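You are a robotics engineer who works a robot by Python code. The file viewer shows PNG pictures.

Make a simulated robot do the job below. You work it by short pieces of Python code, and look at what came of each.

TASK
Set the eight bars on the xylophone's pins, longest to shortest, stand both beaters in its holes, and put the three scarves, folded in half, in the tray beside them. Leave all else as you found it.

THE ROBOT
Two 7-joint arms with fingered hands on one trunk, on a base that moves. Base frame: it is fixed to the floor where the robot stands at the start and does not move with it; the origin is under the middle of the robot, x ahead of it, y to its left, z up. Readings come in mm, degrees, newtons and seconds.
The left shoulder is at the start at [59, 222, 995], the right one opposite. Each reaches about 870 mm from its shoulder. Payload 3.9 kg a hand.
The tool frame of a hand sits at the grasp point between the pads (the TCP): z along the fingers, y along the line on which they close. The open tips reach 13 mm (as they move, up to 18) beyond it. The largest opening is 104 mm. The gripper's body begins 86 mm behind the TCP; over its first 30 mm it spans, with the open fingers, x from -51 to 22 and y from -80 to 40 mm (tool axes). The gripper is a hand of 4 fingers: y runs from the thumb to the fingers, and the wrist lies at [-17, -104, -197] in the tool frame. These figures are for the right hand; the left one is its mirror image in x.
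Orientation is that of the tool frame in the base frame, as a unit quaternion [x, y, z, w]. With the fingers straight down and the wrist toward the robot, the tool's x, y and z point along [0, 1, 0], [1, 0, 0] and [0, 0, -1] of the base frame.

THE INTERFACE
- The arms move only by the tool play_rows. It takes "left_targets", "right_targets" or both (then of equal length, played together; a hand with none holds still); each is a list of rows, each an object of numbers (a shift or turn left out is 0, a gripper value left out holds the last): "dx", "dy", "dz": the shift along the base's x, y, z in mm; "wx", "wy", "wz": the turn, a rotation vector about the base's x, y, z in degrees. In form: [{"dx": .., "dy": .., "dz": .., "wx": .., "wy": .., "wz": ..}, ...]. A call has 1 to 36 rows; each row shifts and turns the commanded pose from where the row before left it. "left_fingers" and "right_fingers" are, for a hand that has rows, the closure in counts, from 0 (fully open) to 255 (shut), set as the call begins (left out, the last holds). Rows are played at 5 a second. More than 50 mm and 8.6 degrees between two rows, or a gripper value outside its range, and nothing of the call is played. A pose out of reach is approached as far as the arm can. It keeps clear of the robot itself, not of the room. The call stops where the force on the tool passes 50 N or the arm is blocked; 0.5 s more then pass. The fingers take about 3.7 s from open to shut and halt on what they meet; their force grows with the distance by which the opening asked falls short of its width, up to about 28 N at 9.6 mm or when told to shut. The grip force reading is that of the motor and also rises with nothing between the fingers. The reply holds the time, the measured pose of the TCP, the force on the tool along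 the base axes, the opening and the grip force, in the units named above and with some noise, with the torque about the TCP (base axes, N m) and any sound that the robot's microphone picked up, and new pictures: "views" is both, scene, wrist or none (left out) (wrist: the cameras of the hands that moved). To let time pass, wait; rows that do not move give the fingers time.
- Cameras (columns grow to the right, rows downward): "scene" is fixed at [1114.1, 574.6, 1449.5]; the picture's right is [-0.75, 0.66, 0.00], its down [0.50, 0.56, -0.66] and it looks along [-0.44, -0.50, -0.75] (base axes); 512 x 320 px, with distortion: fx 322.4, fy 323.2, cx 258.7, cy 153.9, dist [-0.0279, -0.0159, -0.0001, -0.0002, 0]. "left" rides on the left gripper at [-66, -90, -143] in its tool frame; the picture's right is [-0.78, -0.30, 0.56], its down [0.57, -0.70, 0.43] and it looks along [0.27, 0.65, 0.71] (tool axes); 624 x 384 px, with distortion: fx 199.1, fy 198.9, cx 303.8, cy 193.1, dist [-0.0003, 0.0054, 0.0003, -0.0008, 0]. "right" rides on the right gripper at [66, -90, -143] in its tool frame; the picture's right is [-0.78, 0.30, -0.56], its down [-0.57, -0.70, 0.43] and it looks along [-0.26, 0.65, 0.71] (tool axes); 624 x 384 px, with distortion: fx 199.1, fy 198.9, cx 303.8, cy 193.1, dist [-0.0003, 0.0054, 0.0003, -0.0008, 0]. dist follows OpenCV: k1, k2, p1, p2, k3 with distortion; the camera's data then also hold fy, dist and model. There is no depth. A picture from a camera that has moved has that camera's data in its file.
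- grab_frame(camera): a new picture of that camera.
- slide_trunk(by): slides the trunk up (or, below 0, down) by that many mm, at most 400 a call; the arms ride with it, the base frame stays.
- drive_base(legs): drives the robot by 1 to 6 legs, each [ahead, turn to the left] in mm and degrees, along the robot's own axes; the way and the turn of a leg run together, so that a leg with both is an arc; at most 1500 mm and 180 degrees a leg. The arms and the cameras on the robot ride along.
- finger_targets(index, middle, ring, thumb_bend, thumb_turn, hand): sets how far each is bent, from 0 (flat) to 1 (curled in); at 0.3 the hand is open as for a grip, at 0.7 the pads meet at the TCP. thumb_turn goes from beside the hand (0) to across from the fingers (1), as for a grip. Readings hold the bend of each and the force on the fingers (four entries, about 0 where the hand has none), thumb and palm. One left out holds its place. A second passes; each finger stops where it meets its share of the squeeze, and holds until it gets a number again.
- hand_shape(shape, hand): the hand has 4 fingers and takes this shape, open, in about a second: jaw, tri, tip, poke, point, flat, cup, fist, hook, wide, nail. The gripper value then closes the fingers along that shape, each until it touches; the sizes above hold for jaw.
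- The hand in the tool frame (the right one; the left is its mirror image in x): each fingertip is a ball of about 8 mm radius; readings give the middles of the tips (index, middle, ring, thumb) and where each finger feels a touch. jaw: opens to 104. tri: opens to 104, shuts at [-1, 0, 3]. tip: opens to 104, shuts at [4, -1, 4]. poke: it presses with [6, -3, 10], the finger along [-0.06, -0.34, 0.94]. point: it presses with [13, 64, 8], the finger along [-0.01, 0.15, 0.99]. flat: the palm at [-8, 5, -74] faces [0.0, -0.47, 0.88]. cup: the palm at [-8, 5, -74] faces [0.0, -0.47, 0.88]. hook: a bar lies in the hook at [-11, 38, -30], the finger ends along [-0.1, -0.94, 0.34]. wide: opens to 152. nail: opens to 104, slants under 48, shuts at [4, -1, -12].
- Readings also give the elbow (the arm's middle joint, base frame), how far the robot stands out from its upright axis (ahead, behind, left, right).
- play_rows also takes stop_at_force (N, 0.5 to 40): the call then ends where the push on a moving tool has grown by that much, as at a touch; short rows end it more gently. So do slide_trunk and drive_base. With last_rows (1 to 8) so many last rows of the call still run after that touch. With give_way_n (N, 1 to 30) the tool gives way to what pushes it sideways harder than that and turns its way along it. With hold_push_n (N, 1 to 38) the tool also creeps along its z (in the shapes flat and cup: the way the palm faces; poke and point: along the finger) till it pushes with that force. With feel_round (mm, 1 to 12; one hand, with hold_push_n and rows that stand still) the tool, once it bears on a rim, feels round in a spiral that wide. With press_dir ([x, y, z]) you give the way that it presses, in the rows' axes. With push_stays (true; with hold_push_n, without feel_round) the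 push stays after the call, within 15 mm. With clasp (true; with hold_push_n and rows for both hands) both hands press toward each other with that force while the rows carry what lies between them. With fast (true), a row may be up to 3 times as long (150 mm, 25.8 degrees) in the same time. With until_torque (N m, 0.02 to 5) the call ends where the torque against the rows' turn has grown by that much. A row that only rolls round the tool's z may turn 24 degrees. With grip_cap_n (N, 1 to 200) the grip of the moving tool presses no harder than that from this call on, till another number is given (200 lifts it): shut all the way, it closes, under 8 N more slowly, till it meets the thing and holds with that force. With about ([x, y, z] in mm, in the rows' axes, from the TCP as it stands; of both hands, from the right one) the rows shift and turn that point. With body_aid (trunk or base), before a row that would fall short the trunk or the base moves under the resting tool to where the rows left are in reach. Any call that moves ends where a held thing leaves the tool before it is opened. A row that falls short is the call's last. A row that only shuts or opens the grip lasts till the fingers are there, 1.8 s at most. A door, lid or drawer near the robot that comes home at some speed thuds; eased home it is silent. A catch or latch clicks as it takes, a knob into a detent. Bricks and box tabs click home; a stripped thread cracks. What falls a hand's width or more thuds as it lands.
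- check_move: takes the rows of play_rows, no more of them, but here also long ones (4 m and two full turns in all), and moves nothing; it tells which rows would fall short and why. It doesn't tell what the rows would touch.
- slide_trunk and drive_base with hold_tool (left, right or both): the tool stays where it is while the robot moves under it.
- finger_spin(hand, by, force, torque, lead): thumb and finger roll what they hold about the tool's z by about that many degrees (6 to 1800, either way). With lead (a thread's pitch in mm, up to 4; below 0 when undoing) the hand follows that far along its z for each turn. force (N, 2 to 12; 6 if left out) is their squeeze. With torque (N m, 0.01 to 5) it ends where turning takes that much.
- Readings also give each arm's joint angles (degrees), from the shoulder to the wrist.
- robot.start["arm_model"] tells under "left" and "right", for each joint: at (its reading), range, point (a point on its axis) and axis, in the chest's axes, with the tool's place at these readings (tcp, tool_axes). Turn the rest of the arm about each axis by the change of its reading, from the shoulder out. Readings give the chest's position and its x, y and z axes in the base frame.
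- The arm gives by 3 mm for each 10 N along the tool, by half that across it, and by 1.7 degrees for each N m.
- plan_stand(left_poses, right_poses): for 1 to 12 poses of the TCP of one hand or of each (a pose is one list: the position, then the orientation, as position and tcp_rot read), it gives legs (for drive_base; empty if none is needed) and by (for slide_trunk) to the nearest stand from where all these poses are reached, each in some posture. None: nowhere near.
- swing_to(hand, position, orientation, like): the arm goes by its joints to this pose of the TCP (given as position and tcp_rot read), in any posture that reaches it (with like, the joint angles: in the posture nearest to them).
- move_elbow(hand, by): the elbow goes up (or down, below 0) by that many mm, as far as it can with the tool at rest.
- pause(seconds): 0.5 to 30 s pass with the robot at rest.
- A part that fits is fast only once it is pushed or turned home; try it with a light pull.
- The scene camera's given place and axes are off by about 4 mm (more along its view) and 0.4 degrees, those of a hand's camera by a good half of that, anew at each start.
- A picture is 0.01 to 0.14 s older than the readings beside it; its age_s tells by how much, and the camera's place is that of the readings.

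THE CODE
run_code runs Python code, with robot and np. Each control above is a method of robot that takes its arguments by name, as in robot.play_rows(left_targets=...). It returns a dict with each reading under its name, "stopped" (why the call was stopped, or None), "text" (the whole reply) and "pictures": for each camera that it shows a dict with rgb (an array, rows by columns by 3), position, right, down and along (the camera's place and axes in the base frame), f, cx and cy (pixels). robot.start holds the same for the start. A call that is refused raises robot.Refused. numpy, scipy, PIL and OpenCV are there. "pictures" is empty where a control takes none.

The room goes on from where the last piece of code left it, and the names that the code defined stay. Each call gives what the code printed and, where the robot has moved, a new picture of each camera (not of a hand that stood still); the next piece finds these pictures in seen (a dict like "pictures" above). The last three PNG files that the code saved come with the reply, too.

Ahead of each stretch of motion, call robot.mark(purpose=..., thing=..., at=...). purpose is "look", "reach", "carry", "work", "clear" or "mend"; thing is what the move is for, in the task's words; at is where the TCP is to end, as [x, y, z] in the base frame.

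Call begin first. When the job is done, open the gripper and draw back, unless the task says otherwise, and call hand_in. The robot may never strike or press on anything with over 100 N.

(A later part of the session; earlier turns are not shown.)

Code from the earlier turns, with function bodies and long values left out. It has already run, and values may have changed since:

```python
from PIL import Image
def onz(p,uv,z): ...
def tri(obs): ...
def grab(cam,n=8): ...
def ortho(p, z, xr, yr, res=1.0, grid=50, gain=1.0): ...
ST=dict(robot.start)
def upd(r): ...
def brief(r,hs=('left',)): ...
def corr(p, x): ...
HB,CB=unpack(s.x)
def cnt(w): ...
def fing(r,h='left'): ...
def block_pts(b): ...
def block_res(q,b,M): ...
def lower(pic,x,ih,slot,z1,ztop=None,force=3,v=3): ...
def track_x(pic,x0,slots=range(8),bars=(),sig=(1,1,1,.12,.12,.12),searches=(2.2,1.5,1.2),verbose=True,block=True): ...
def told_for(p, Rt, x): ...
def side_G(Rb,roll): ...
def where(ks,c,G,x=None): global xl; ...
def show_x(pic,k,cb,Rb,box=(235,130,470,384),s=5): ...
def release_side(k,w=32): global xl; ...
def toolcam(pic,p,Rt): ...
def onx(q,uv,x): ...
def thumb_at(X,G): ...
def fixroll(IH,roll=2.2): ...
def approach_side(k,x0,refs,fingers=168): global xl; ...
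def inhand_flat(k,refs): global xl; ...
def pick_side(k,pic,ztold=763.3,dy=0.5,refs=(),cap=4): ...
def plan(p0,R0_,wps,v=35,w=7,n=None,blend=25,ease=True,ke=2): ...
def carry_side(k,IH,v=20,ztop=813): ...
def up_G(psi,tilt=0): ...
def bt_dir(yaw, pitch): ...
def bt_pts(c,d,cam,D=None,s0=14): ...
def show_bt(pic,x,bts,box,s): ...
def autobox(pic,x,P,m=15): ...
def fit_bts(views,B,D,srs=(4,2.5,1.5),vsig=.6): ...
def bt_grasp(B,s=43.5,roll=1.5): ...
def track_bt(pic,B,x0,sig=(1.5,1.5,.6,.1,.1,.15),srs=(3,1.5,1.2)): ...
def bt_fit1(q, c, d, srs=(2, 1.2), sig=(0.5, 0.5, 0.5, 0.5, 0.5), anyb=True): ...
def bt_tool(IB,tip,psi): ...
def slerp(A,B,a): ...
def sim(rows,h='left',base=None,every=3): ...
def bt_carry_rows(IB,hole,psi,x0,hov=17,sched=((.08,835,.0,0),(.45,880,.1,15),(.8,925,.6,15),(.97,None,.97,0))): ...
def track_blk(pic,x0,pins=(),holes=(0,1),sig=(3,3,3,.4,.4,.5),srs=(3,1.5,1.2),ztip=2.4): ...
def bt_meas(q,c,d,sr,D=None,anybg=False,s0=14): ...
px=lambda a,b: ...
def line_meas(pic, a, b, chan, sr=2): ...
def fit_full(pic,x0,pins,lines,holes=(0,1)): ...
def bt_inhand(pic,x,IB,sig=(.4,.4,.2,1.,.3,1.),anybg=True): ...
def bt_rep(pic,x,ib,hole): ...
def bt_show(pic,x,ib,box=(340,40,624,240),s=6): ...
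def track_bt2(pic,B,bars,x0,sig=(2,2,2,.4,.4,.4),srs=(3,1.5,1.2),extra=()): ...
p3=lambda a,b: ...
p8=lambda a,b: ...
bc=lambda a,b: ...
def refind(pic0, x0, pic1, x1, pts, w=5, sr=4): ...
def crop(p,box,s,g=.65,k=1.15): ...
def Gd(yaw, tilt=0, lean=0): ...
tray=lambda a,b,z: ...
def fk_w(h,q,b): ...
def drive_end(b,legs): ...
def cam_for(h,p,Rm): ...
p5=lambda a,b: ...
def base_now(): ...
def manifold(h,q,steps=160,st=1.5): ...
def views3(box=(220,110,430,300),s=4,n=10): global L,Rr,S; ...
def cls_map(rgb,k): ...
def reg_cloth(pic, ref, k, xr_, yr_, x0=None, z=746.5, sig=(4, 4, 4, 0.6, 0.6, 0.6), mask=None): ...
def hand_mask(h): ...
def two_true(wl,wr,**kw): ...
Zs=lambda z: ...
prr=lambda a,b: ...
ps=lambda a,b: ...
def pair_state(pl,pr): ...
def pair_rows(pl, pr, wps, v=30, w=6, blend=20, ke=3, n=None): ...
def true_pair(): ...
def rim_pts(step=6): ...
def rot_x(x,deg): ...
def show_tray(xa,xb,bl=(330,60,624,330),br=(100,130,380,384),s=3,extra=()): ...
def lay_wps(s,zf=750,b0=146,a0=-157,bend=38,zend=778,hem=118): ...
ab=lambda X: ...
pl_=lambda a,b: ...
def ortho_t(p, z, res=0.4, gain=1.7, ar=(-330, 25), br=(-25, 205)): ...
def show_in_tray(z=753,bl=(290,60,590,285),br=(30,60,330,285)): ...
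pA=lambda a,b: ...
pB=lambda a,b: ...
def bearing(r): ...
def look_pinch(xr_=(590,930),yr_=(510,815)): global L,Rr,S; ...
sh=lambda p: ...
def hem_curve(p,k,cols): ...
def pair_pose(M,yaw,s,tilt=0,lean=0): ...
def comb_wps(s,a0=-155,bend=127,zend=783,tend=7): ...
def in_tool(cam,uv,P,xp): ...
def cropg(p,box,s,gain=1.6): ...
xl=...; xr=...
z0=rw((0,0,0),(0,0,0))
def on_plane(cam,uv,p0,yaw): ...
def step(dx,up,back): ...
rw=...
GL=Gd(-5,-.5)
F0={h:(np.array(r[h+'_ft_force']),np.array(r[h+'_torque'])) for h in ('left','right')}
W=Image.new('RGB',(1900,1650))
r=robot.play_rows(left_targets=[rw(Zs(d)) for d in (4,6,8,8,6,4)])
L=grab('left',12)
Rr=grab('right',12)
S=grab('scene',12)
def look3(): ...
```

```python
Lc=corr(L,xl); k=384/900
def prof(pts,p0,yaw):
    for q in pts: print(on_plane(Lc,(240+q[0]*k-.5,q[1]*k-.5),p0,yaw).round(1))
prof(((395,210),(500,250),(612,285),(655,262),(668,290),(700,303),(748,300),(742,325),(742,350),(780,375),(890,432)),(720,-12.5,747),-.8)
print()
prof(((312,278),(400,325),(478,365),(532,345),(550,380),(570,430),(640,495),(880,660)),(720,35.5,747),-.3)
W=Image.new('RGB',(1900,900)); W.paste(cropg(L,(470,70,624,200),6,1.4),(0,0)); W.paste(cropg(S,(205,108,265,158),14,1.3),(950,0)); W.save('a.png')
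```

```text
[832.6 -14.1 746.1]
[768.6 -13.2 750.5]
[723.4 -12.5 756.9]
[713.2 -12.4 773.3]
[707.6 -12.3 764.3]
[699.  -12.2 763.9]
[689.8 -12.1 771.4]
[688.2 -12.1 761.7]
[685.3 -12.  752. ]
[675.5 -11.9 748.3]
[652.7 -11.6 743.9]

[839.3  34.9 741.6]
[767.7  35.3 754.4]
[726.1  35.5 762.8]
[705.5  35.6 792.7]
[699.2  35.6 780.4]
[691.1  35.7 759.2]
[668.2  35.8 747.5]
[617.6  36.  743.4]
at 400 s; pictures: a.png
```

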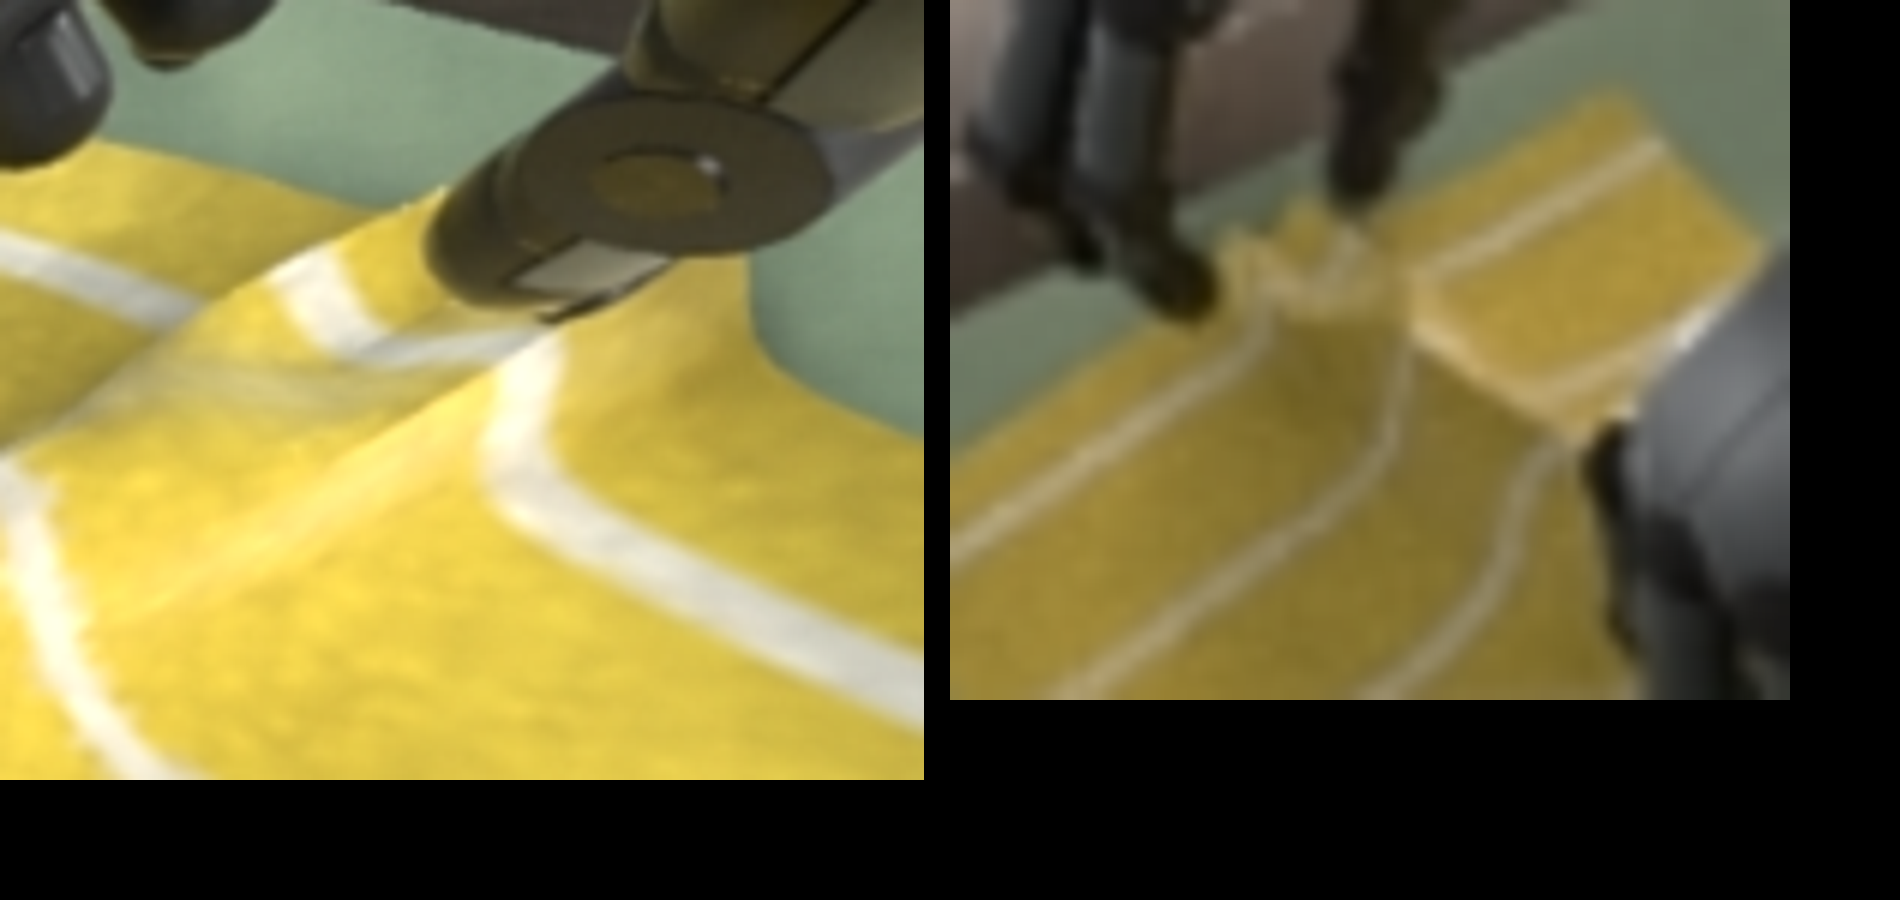

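```python
wt=np.array([1,2,2,2,1])/8.
r=robot.play_rows(left_targets=[rw(Zs(22*w)) for w in wt],right_targets=[rw(np.array(d,float)) for d in ((0,0,6),(-3,3,7),(-4,4,4),(-3,3,1),(-1,2,0))],right_fingers=cnt(50)); upd(r); brief(r,('left','right'))
L=grab('left',12); Rr=grab('right',12); S=grab('scene',12); look3()
for h,P in zip(('left','right'),true_pair()):
    print(h,P[0],[(P[0]+P[1]@np.array(t)).round(1) for t in ST[h+'_fingertips']])
```

```text
t 401.0 stopped None
 left p [731.3 170.  809.5] F [0.9 0.3 0.4] T [-0.05  0.15 -0.06] w 0.0 g 11.9 q [ 34.  20. -70. 100.   4. -74.  68.] elb [435. 486. 998.]
 right p [704.6  -0.7 802.7] F [-0.2 -0.3  0.2] T [0.05 0.   0.01] w 48.0 g 0.1 q [ 10.  72. -60. 128.   0. -64.  96.] elb [ 438. -295. 1115.]
left [730.32 167.89 814.09] [array([735.4, 160.9, 809.9]), array([735.3, 178.6, 809.9]), array([728.6, 198.6, 878.7]), array([723. , 169.5, 810.1])]
right [708.65  -2.78 803.82] [array([741.5,   4. , 800. ]), array([739.5, -17.4, 799.7]), array([698.1, -32. , 857.7]), array([675.5,  -0.3, 800.4])]
at 401 s; pictures: scene, right, left, a.png
```

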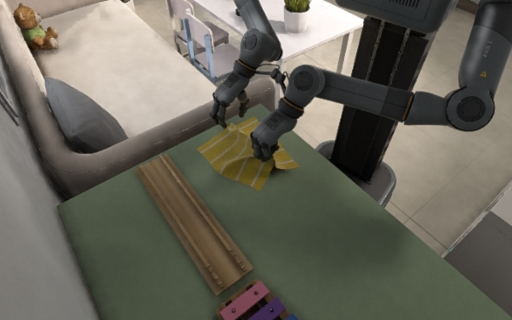

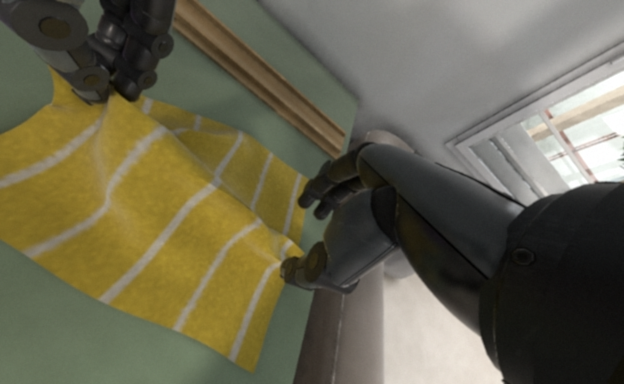

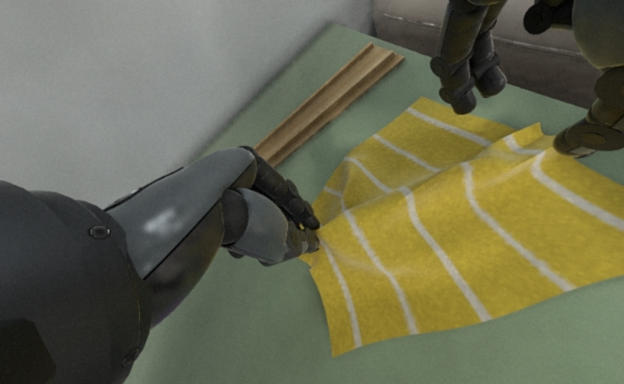

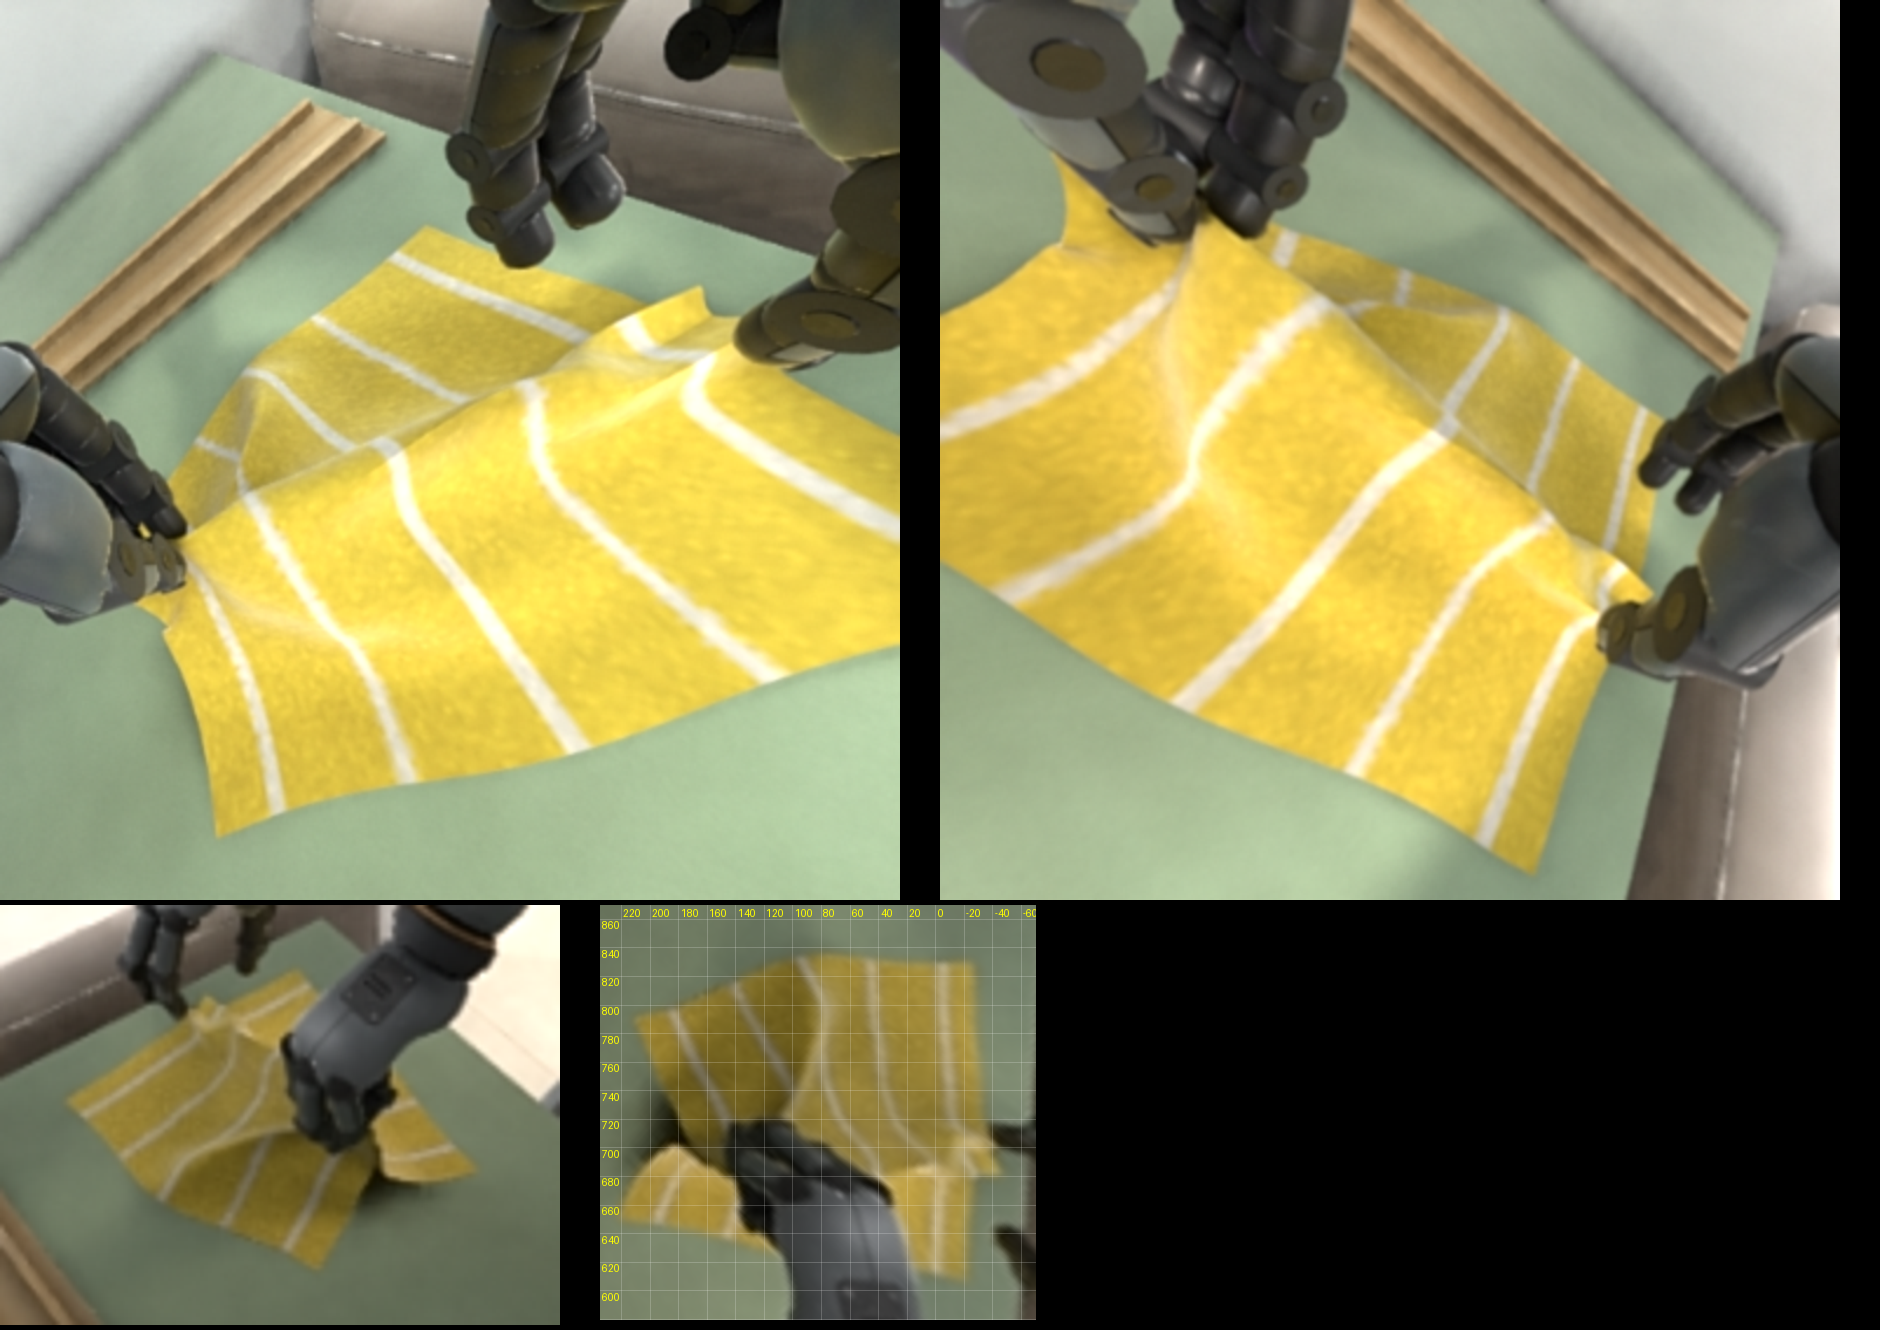

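```python
Lc=corr(L,xl); Rc=corr(Rr,xr)
lp=lambda q: np.array([240+q[0]*k-.5,q[1]*k-.5]); rp=lambda q: np.array([(q[0]-940)*k-.5,q[1]*k-.5])
for nm,a,b in (('stripe2 crest',(527,383),(1548,517)),('stripe1 far crest',(622,318),(1620,565)),('tip',(700,288),(1650,597)),('near crest',(708,355),(1595,618)),('mid stripe crest',(385,440),(1452,428)),('far hem s1',(392,253),(1643,408)),('far hem s2',(315,317),(1576,360))):
    X,e=tri([(Lc,lp(a)),(Rc,rp(b))]); print(nm,X.round(1),e)
for q in ((1485,845),(1535,873),(1353,775)): print(onz(Rc,rp(q),746.5).round(1))
print(onz(Lc,lp((428,227)),746.5).round(1))
```

```text
stripe2 crest [709.1  33.3 787.4] [0.44, 0.4]
stripe1 far crest [717.5 -12.2 764.5] [1.2, 0.95]
tip [711.1 -32.4 762.7] [1.39, 1.03]
near crest [685.4  -0.8 781.9] [3.04, 2.33]
mid stripe crest [718.3  78.8 795.5] [0.97, 1.02]
far hem s1 [829.4  -4.9 747.3] [0.87, 0.73]
far hem s2 [829.4  46.1 748.6] [0.23, 0.22]
[612.1  -1.1 746.5]
[608.3 -21.7 746.5]
[620.4  47.9 746.5]
[829.1 -26.7 746.5]
at 401 s; pictures: none, as the robot has not moved
```

```python
robot.mark(purpose='reach',thing='yellow scarf',at=[714,0,756])
GR=Gd(-3,.4); pR=true_pair()[1]
rows=plan(*pR,[(np.array([714,0,788.]),GR),(np.array([714,0,761.]),GR)],v=8,w=3,blend=4); print(len(rows))
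r=robot.play_rows(right_targets=rows,right_fingers=cnt(26)); upd(r); brief(r,('right',))
L=grab('left',12); Rr=grab('right',12); S=grab('scene',12); look3()
for h,P in zip(('left','right'),true_pair()):
    print(h,P[0],[(P[0]+P[1]@np.array(t)).round(1) for t in ST[h+'_fingertips']])
W=Image.new('RGB',(1900,900)); W.paste(cropg(L,(440,90,594,220),6,1.4),(0,0)); W.paste(cropg(Rr,(220,170,360,290),6,1.8),(950,0)); W.save('b.png')
```

```text
8
t 403.2 stopped None
 right p [709.7   1.4 759.9] F [-0.1  0.1  0.2] T [-0.01  0.   -0.01] w 23.0 g 0.1 q [  9.  67. -62. 120.  -3. -59.  94.] elb [ 437. -284. 1091.]
left [730.22 167.79 813.99] [array([735.3, 160.8, 809.8]), array([735.2, 178.5, 809.8]), array([728.5, 198.5, 878.6]), array([722.9, 169.4, 810. ])]
right [713.75  -0.68 760.99] [array([734.9,   6.4, 757.1]), array([733.6, -12.8, 757.4]), array([704.9, -29.9, 815.2]), array([692.3,   0.3, 758.2])]
at 403 s; pictures: scene, right, a.png, b.png
```

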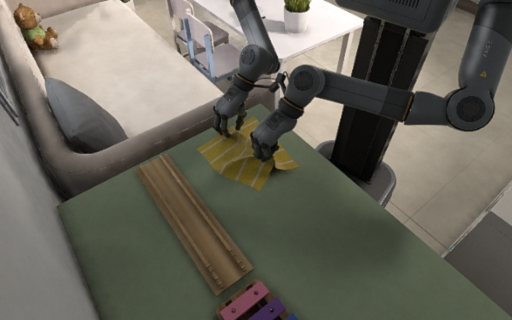

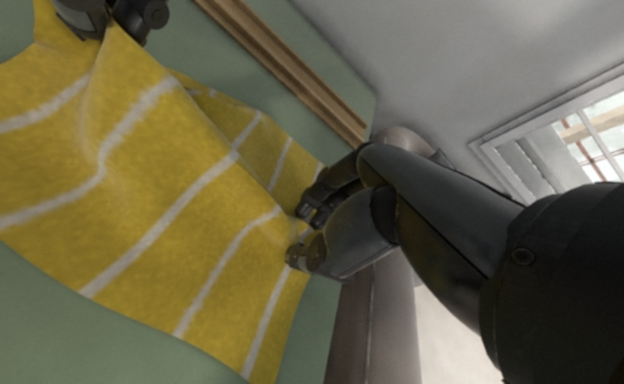

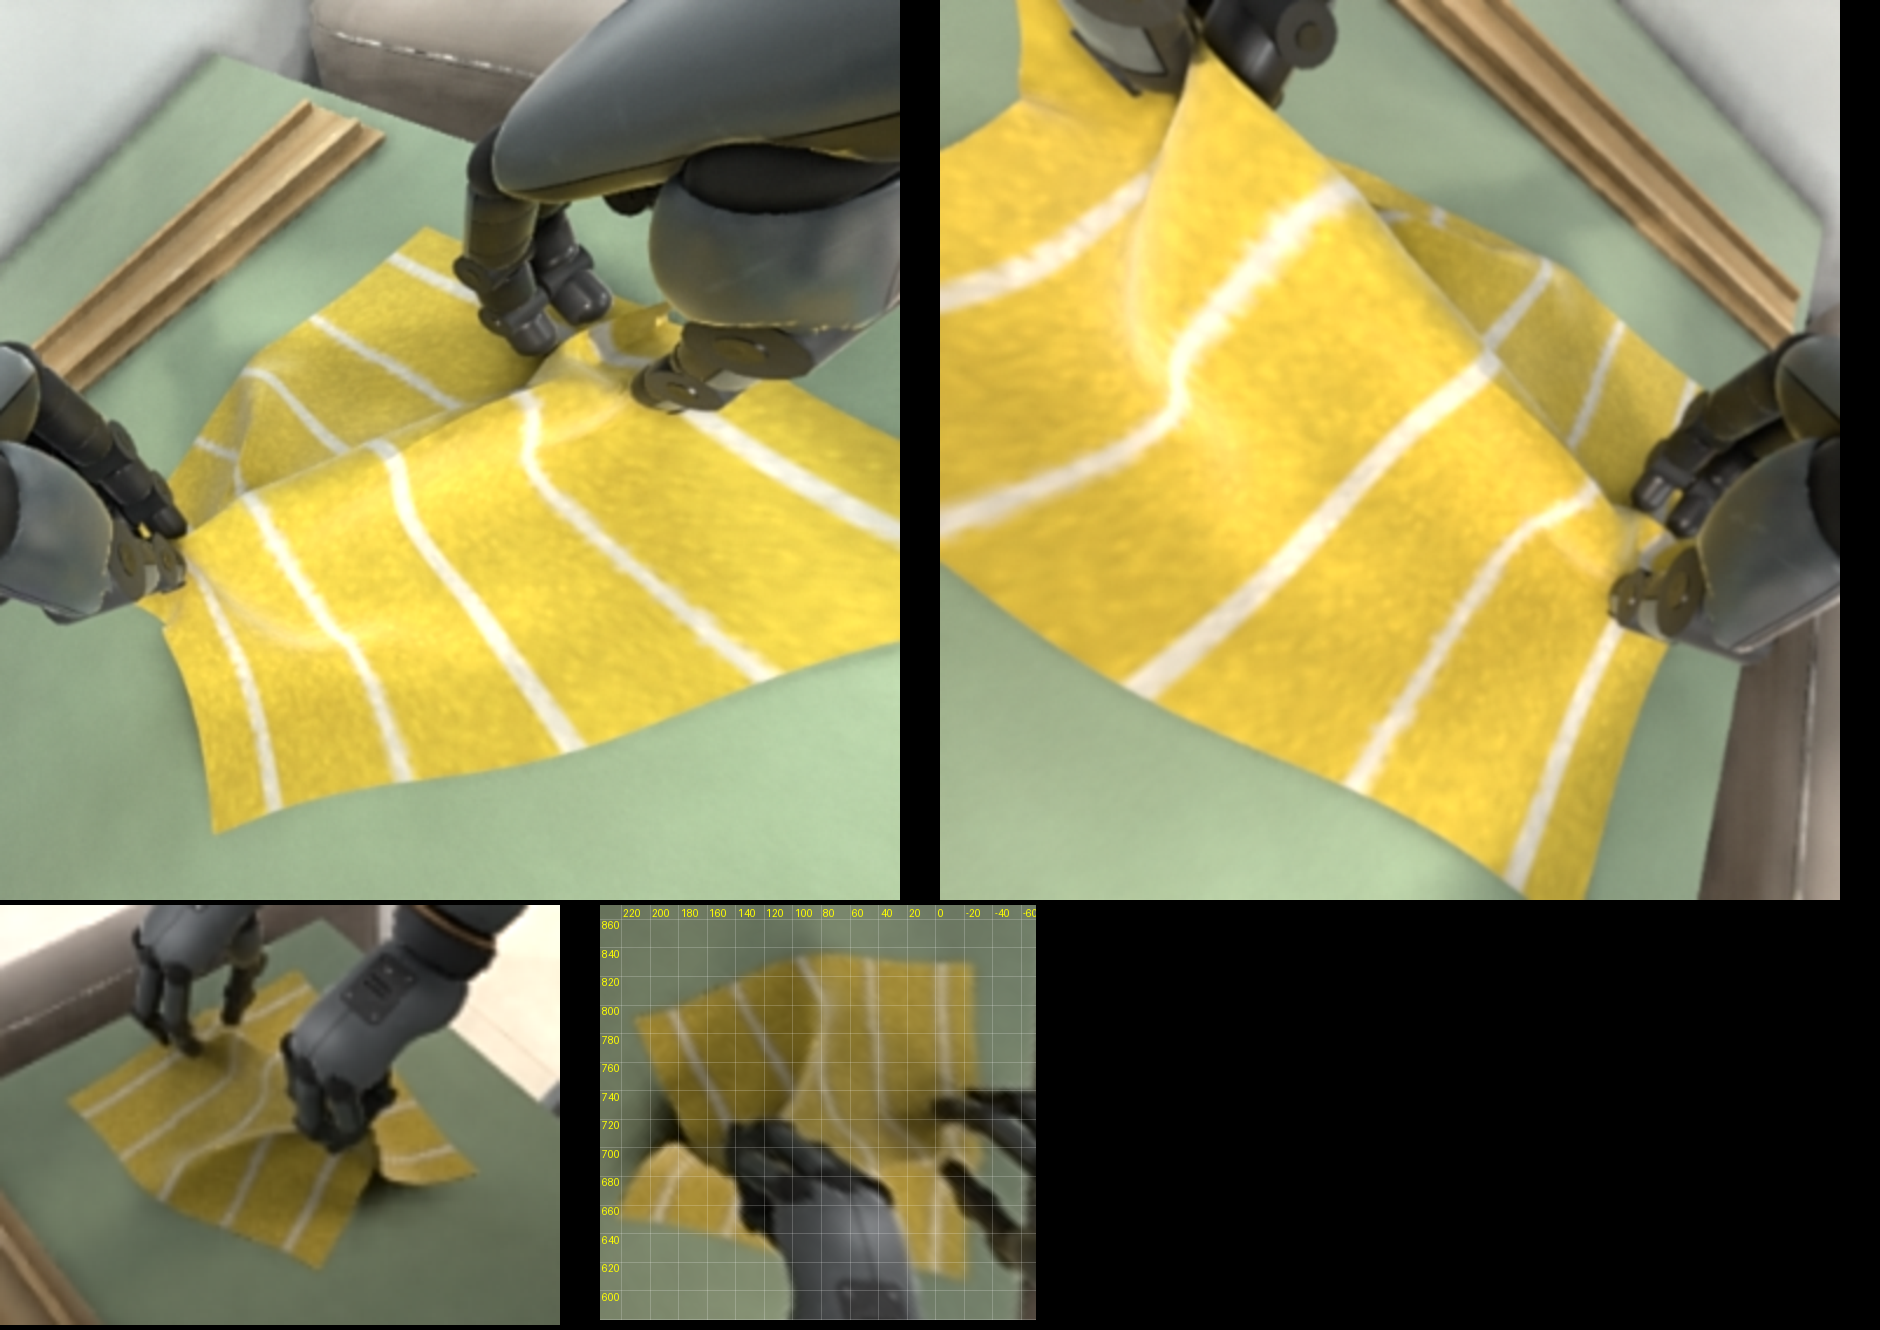

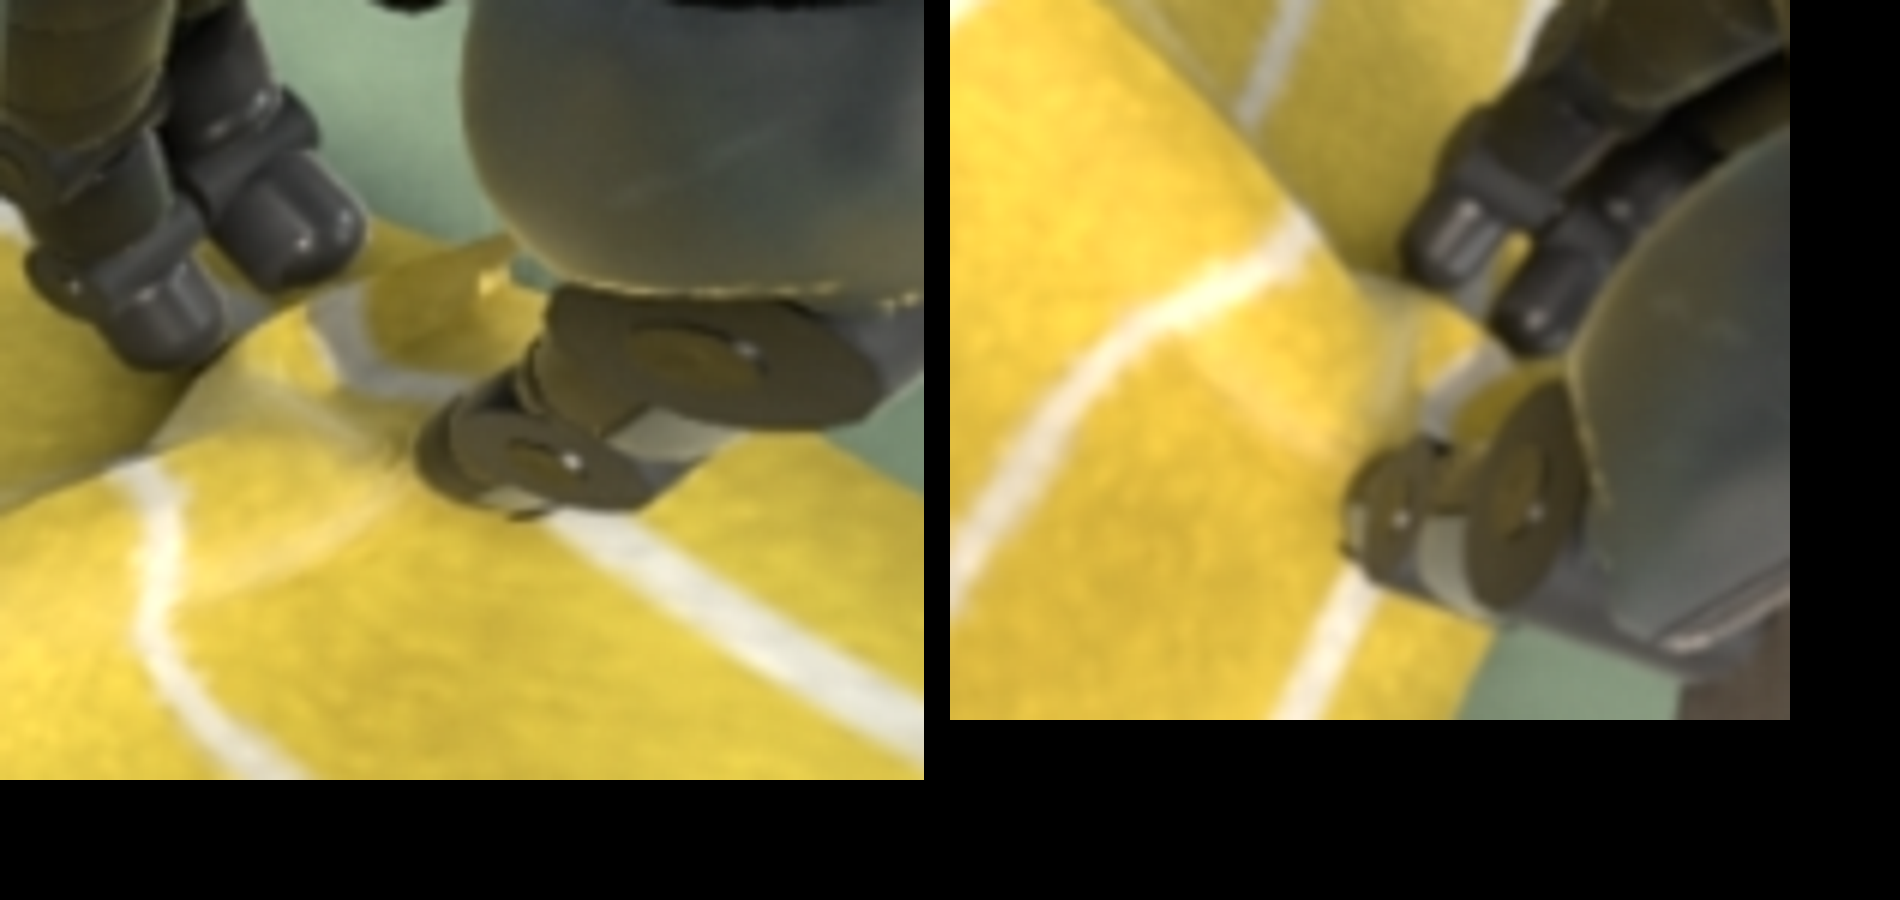

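```python
F0['right']=(np.array(r['right_ft_force']),np.array(r['right_torque']))
robot.mark(purpose='work',thing='yellow scarf',at=[714,0,755])
r=robot.play_rows(right_targets=[z0]*7,hold_push_n=6); upd(r); brief(r,('right',)); bearing(r); print(true_pair()[1][0]); fing(r,'right')
L=grab('left',12); Rr=grab('right',12)
W=Image.new('RGB',(1900,900)); W.paste(cropg(L,(440,90,594,220),6,1.4),(0,0)); W.paste(cropg(Rr,(220,170,360,290),6,1.8),(950,0)); W.save('b.png')
```

```text
t 404.9 stopped None
 right p [709.6   2.2 753.5] F [-1.  -1.1  4.9] T [0.06 0.1  0.04] w 25.3 g 0.1 q [  9.  66. -62. 119.  -4. -59.  94.] elb [ 437. -282. 1086.]
left push 0.0 bears at tool y -46
right push 4.7 bears at tool y -22
[713.63   0.06 754.58]
 ff [0.0, 0.1, 0.1, 0.1, 0.5, 0.0] tips [[8.2, 20.8, 3.9], [-11.1, 20.4, 3.7], [-30.0, -7.3, -54.0], [-0.1, -21.5, 2.8]] touch [None, None, None, [2.5, -25.4, 13.0]]
at 405 s; pictures: scene, right, b.png
```

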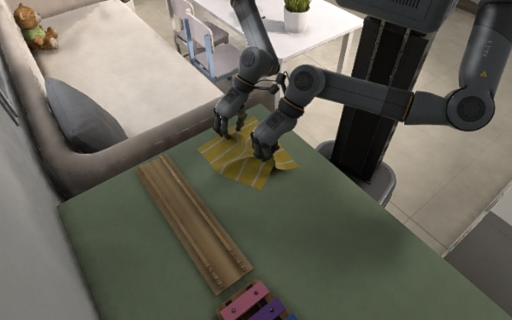

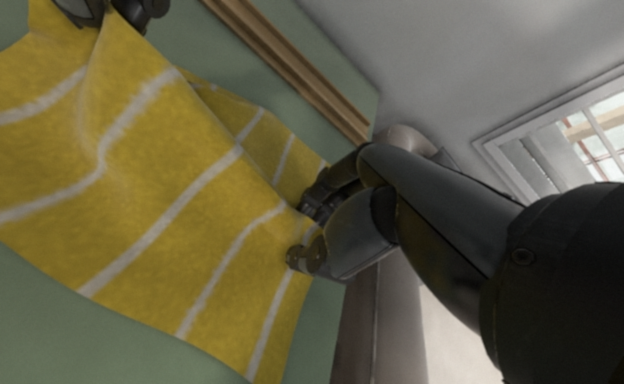

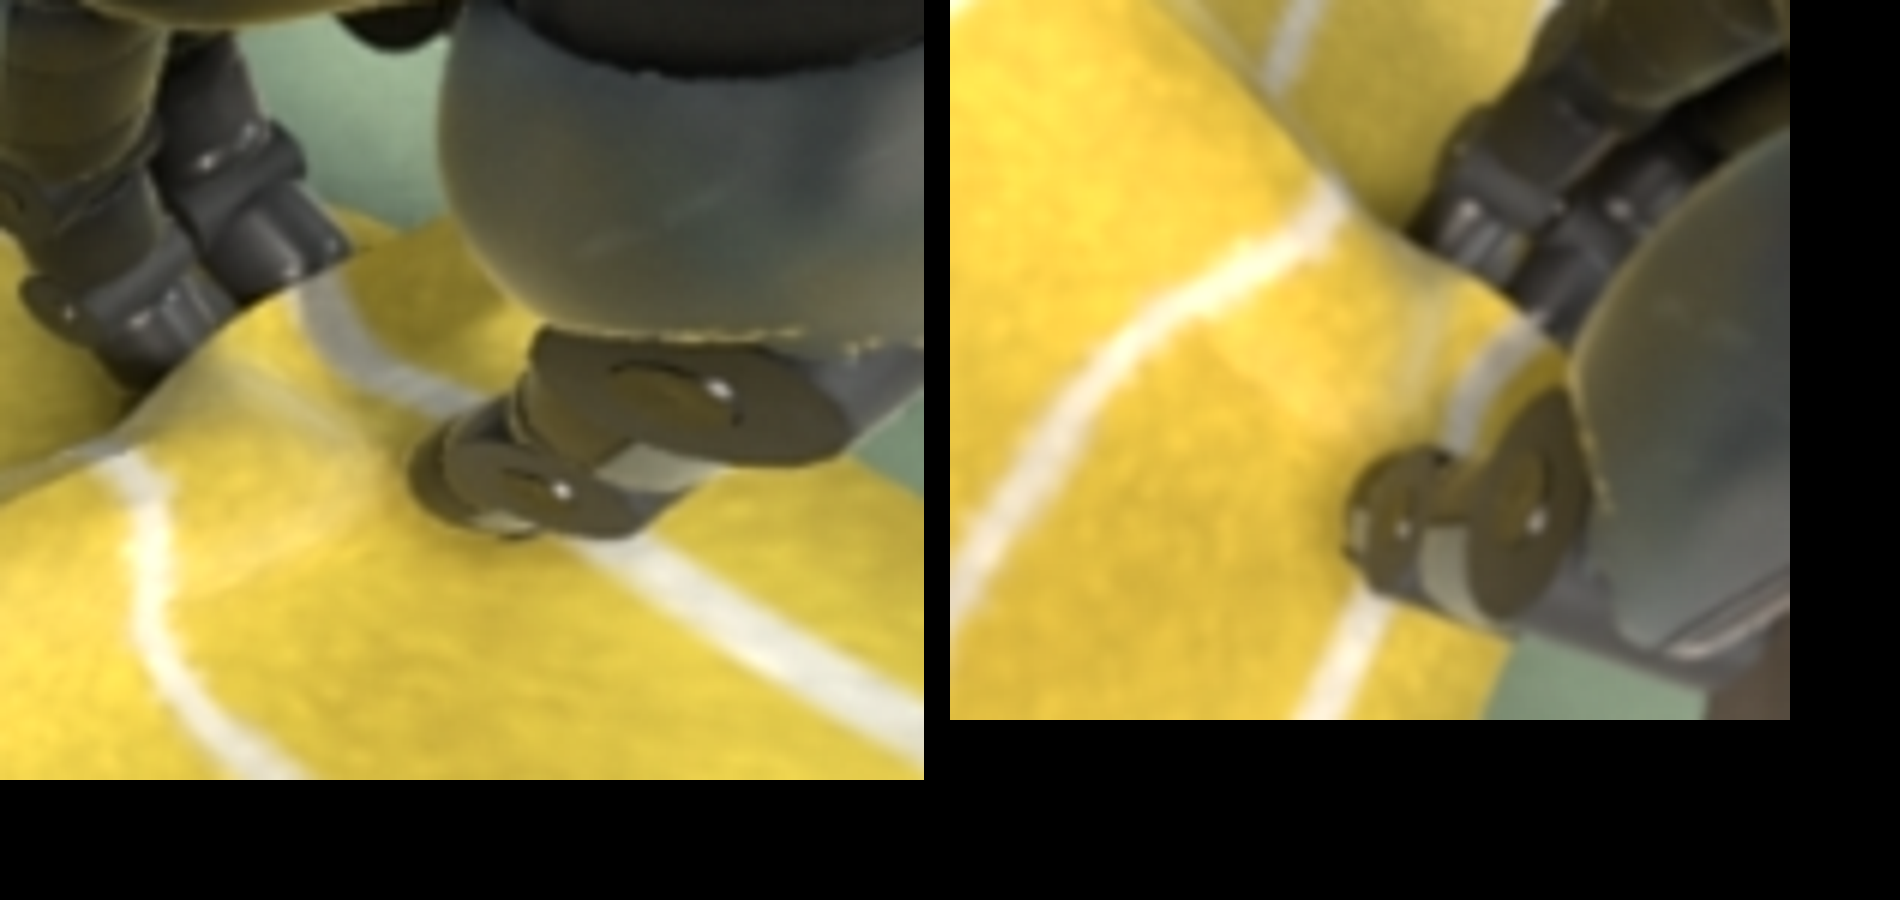

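```python
r=robot.play_rows(right_targets=[z0]*7,right_fingers=255,hold_push_n=5,grip_cap_n=12); upd(r); brief(r,('right',)); bearing(r); print(true_pair()[1][0]); fing(r,'right')
L=grab('left',12); Rr=grab('right',12); S=grab('scene',12); look3()
W=Image.new('RGB',(1900,900)); W.paste(cropg(L,(440,90,594,220),6,1.4),(0,0)); W.paste(cropg(Rr,(220,170,360,290),6,1.8),(950,0)); W.save('b.png')
```

```text
t 408.0 stopped None
 right p [709.1   3.  753.2] F [-1.8  0.   5.3] T [0.04 0.08 0.01] w 0.0 g 12.7 q [  9.  66. -62. 119.  -4. -59.  94.] elb [ 436. -282. 1086.]
left push -0.1 bears at tool y -90
right push 5.1 bears at tool y -16
[713.14   0.91 754.28]
 ff [0.0, 0.1, 0.1, 0.1, 0.0, 0.0] tips [[6.6, 0.8, 3.9], [-11.3, 1.5, 3.2], [-29.7, -4.9, -64.1], [-0.1, -14.5, 3.3]] touch None
at 408 s; pictures: scene, right, a.png, b.png
```

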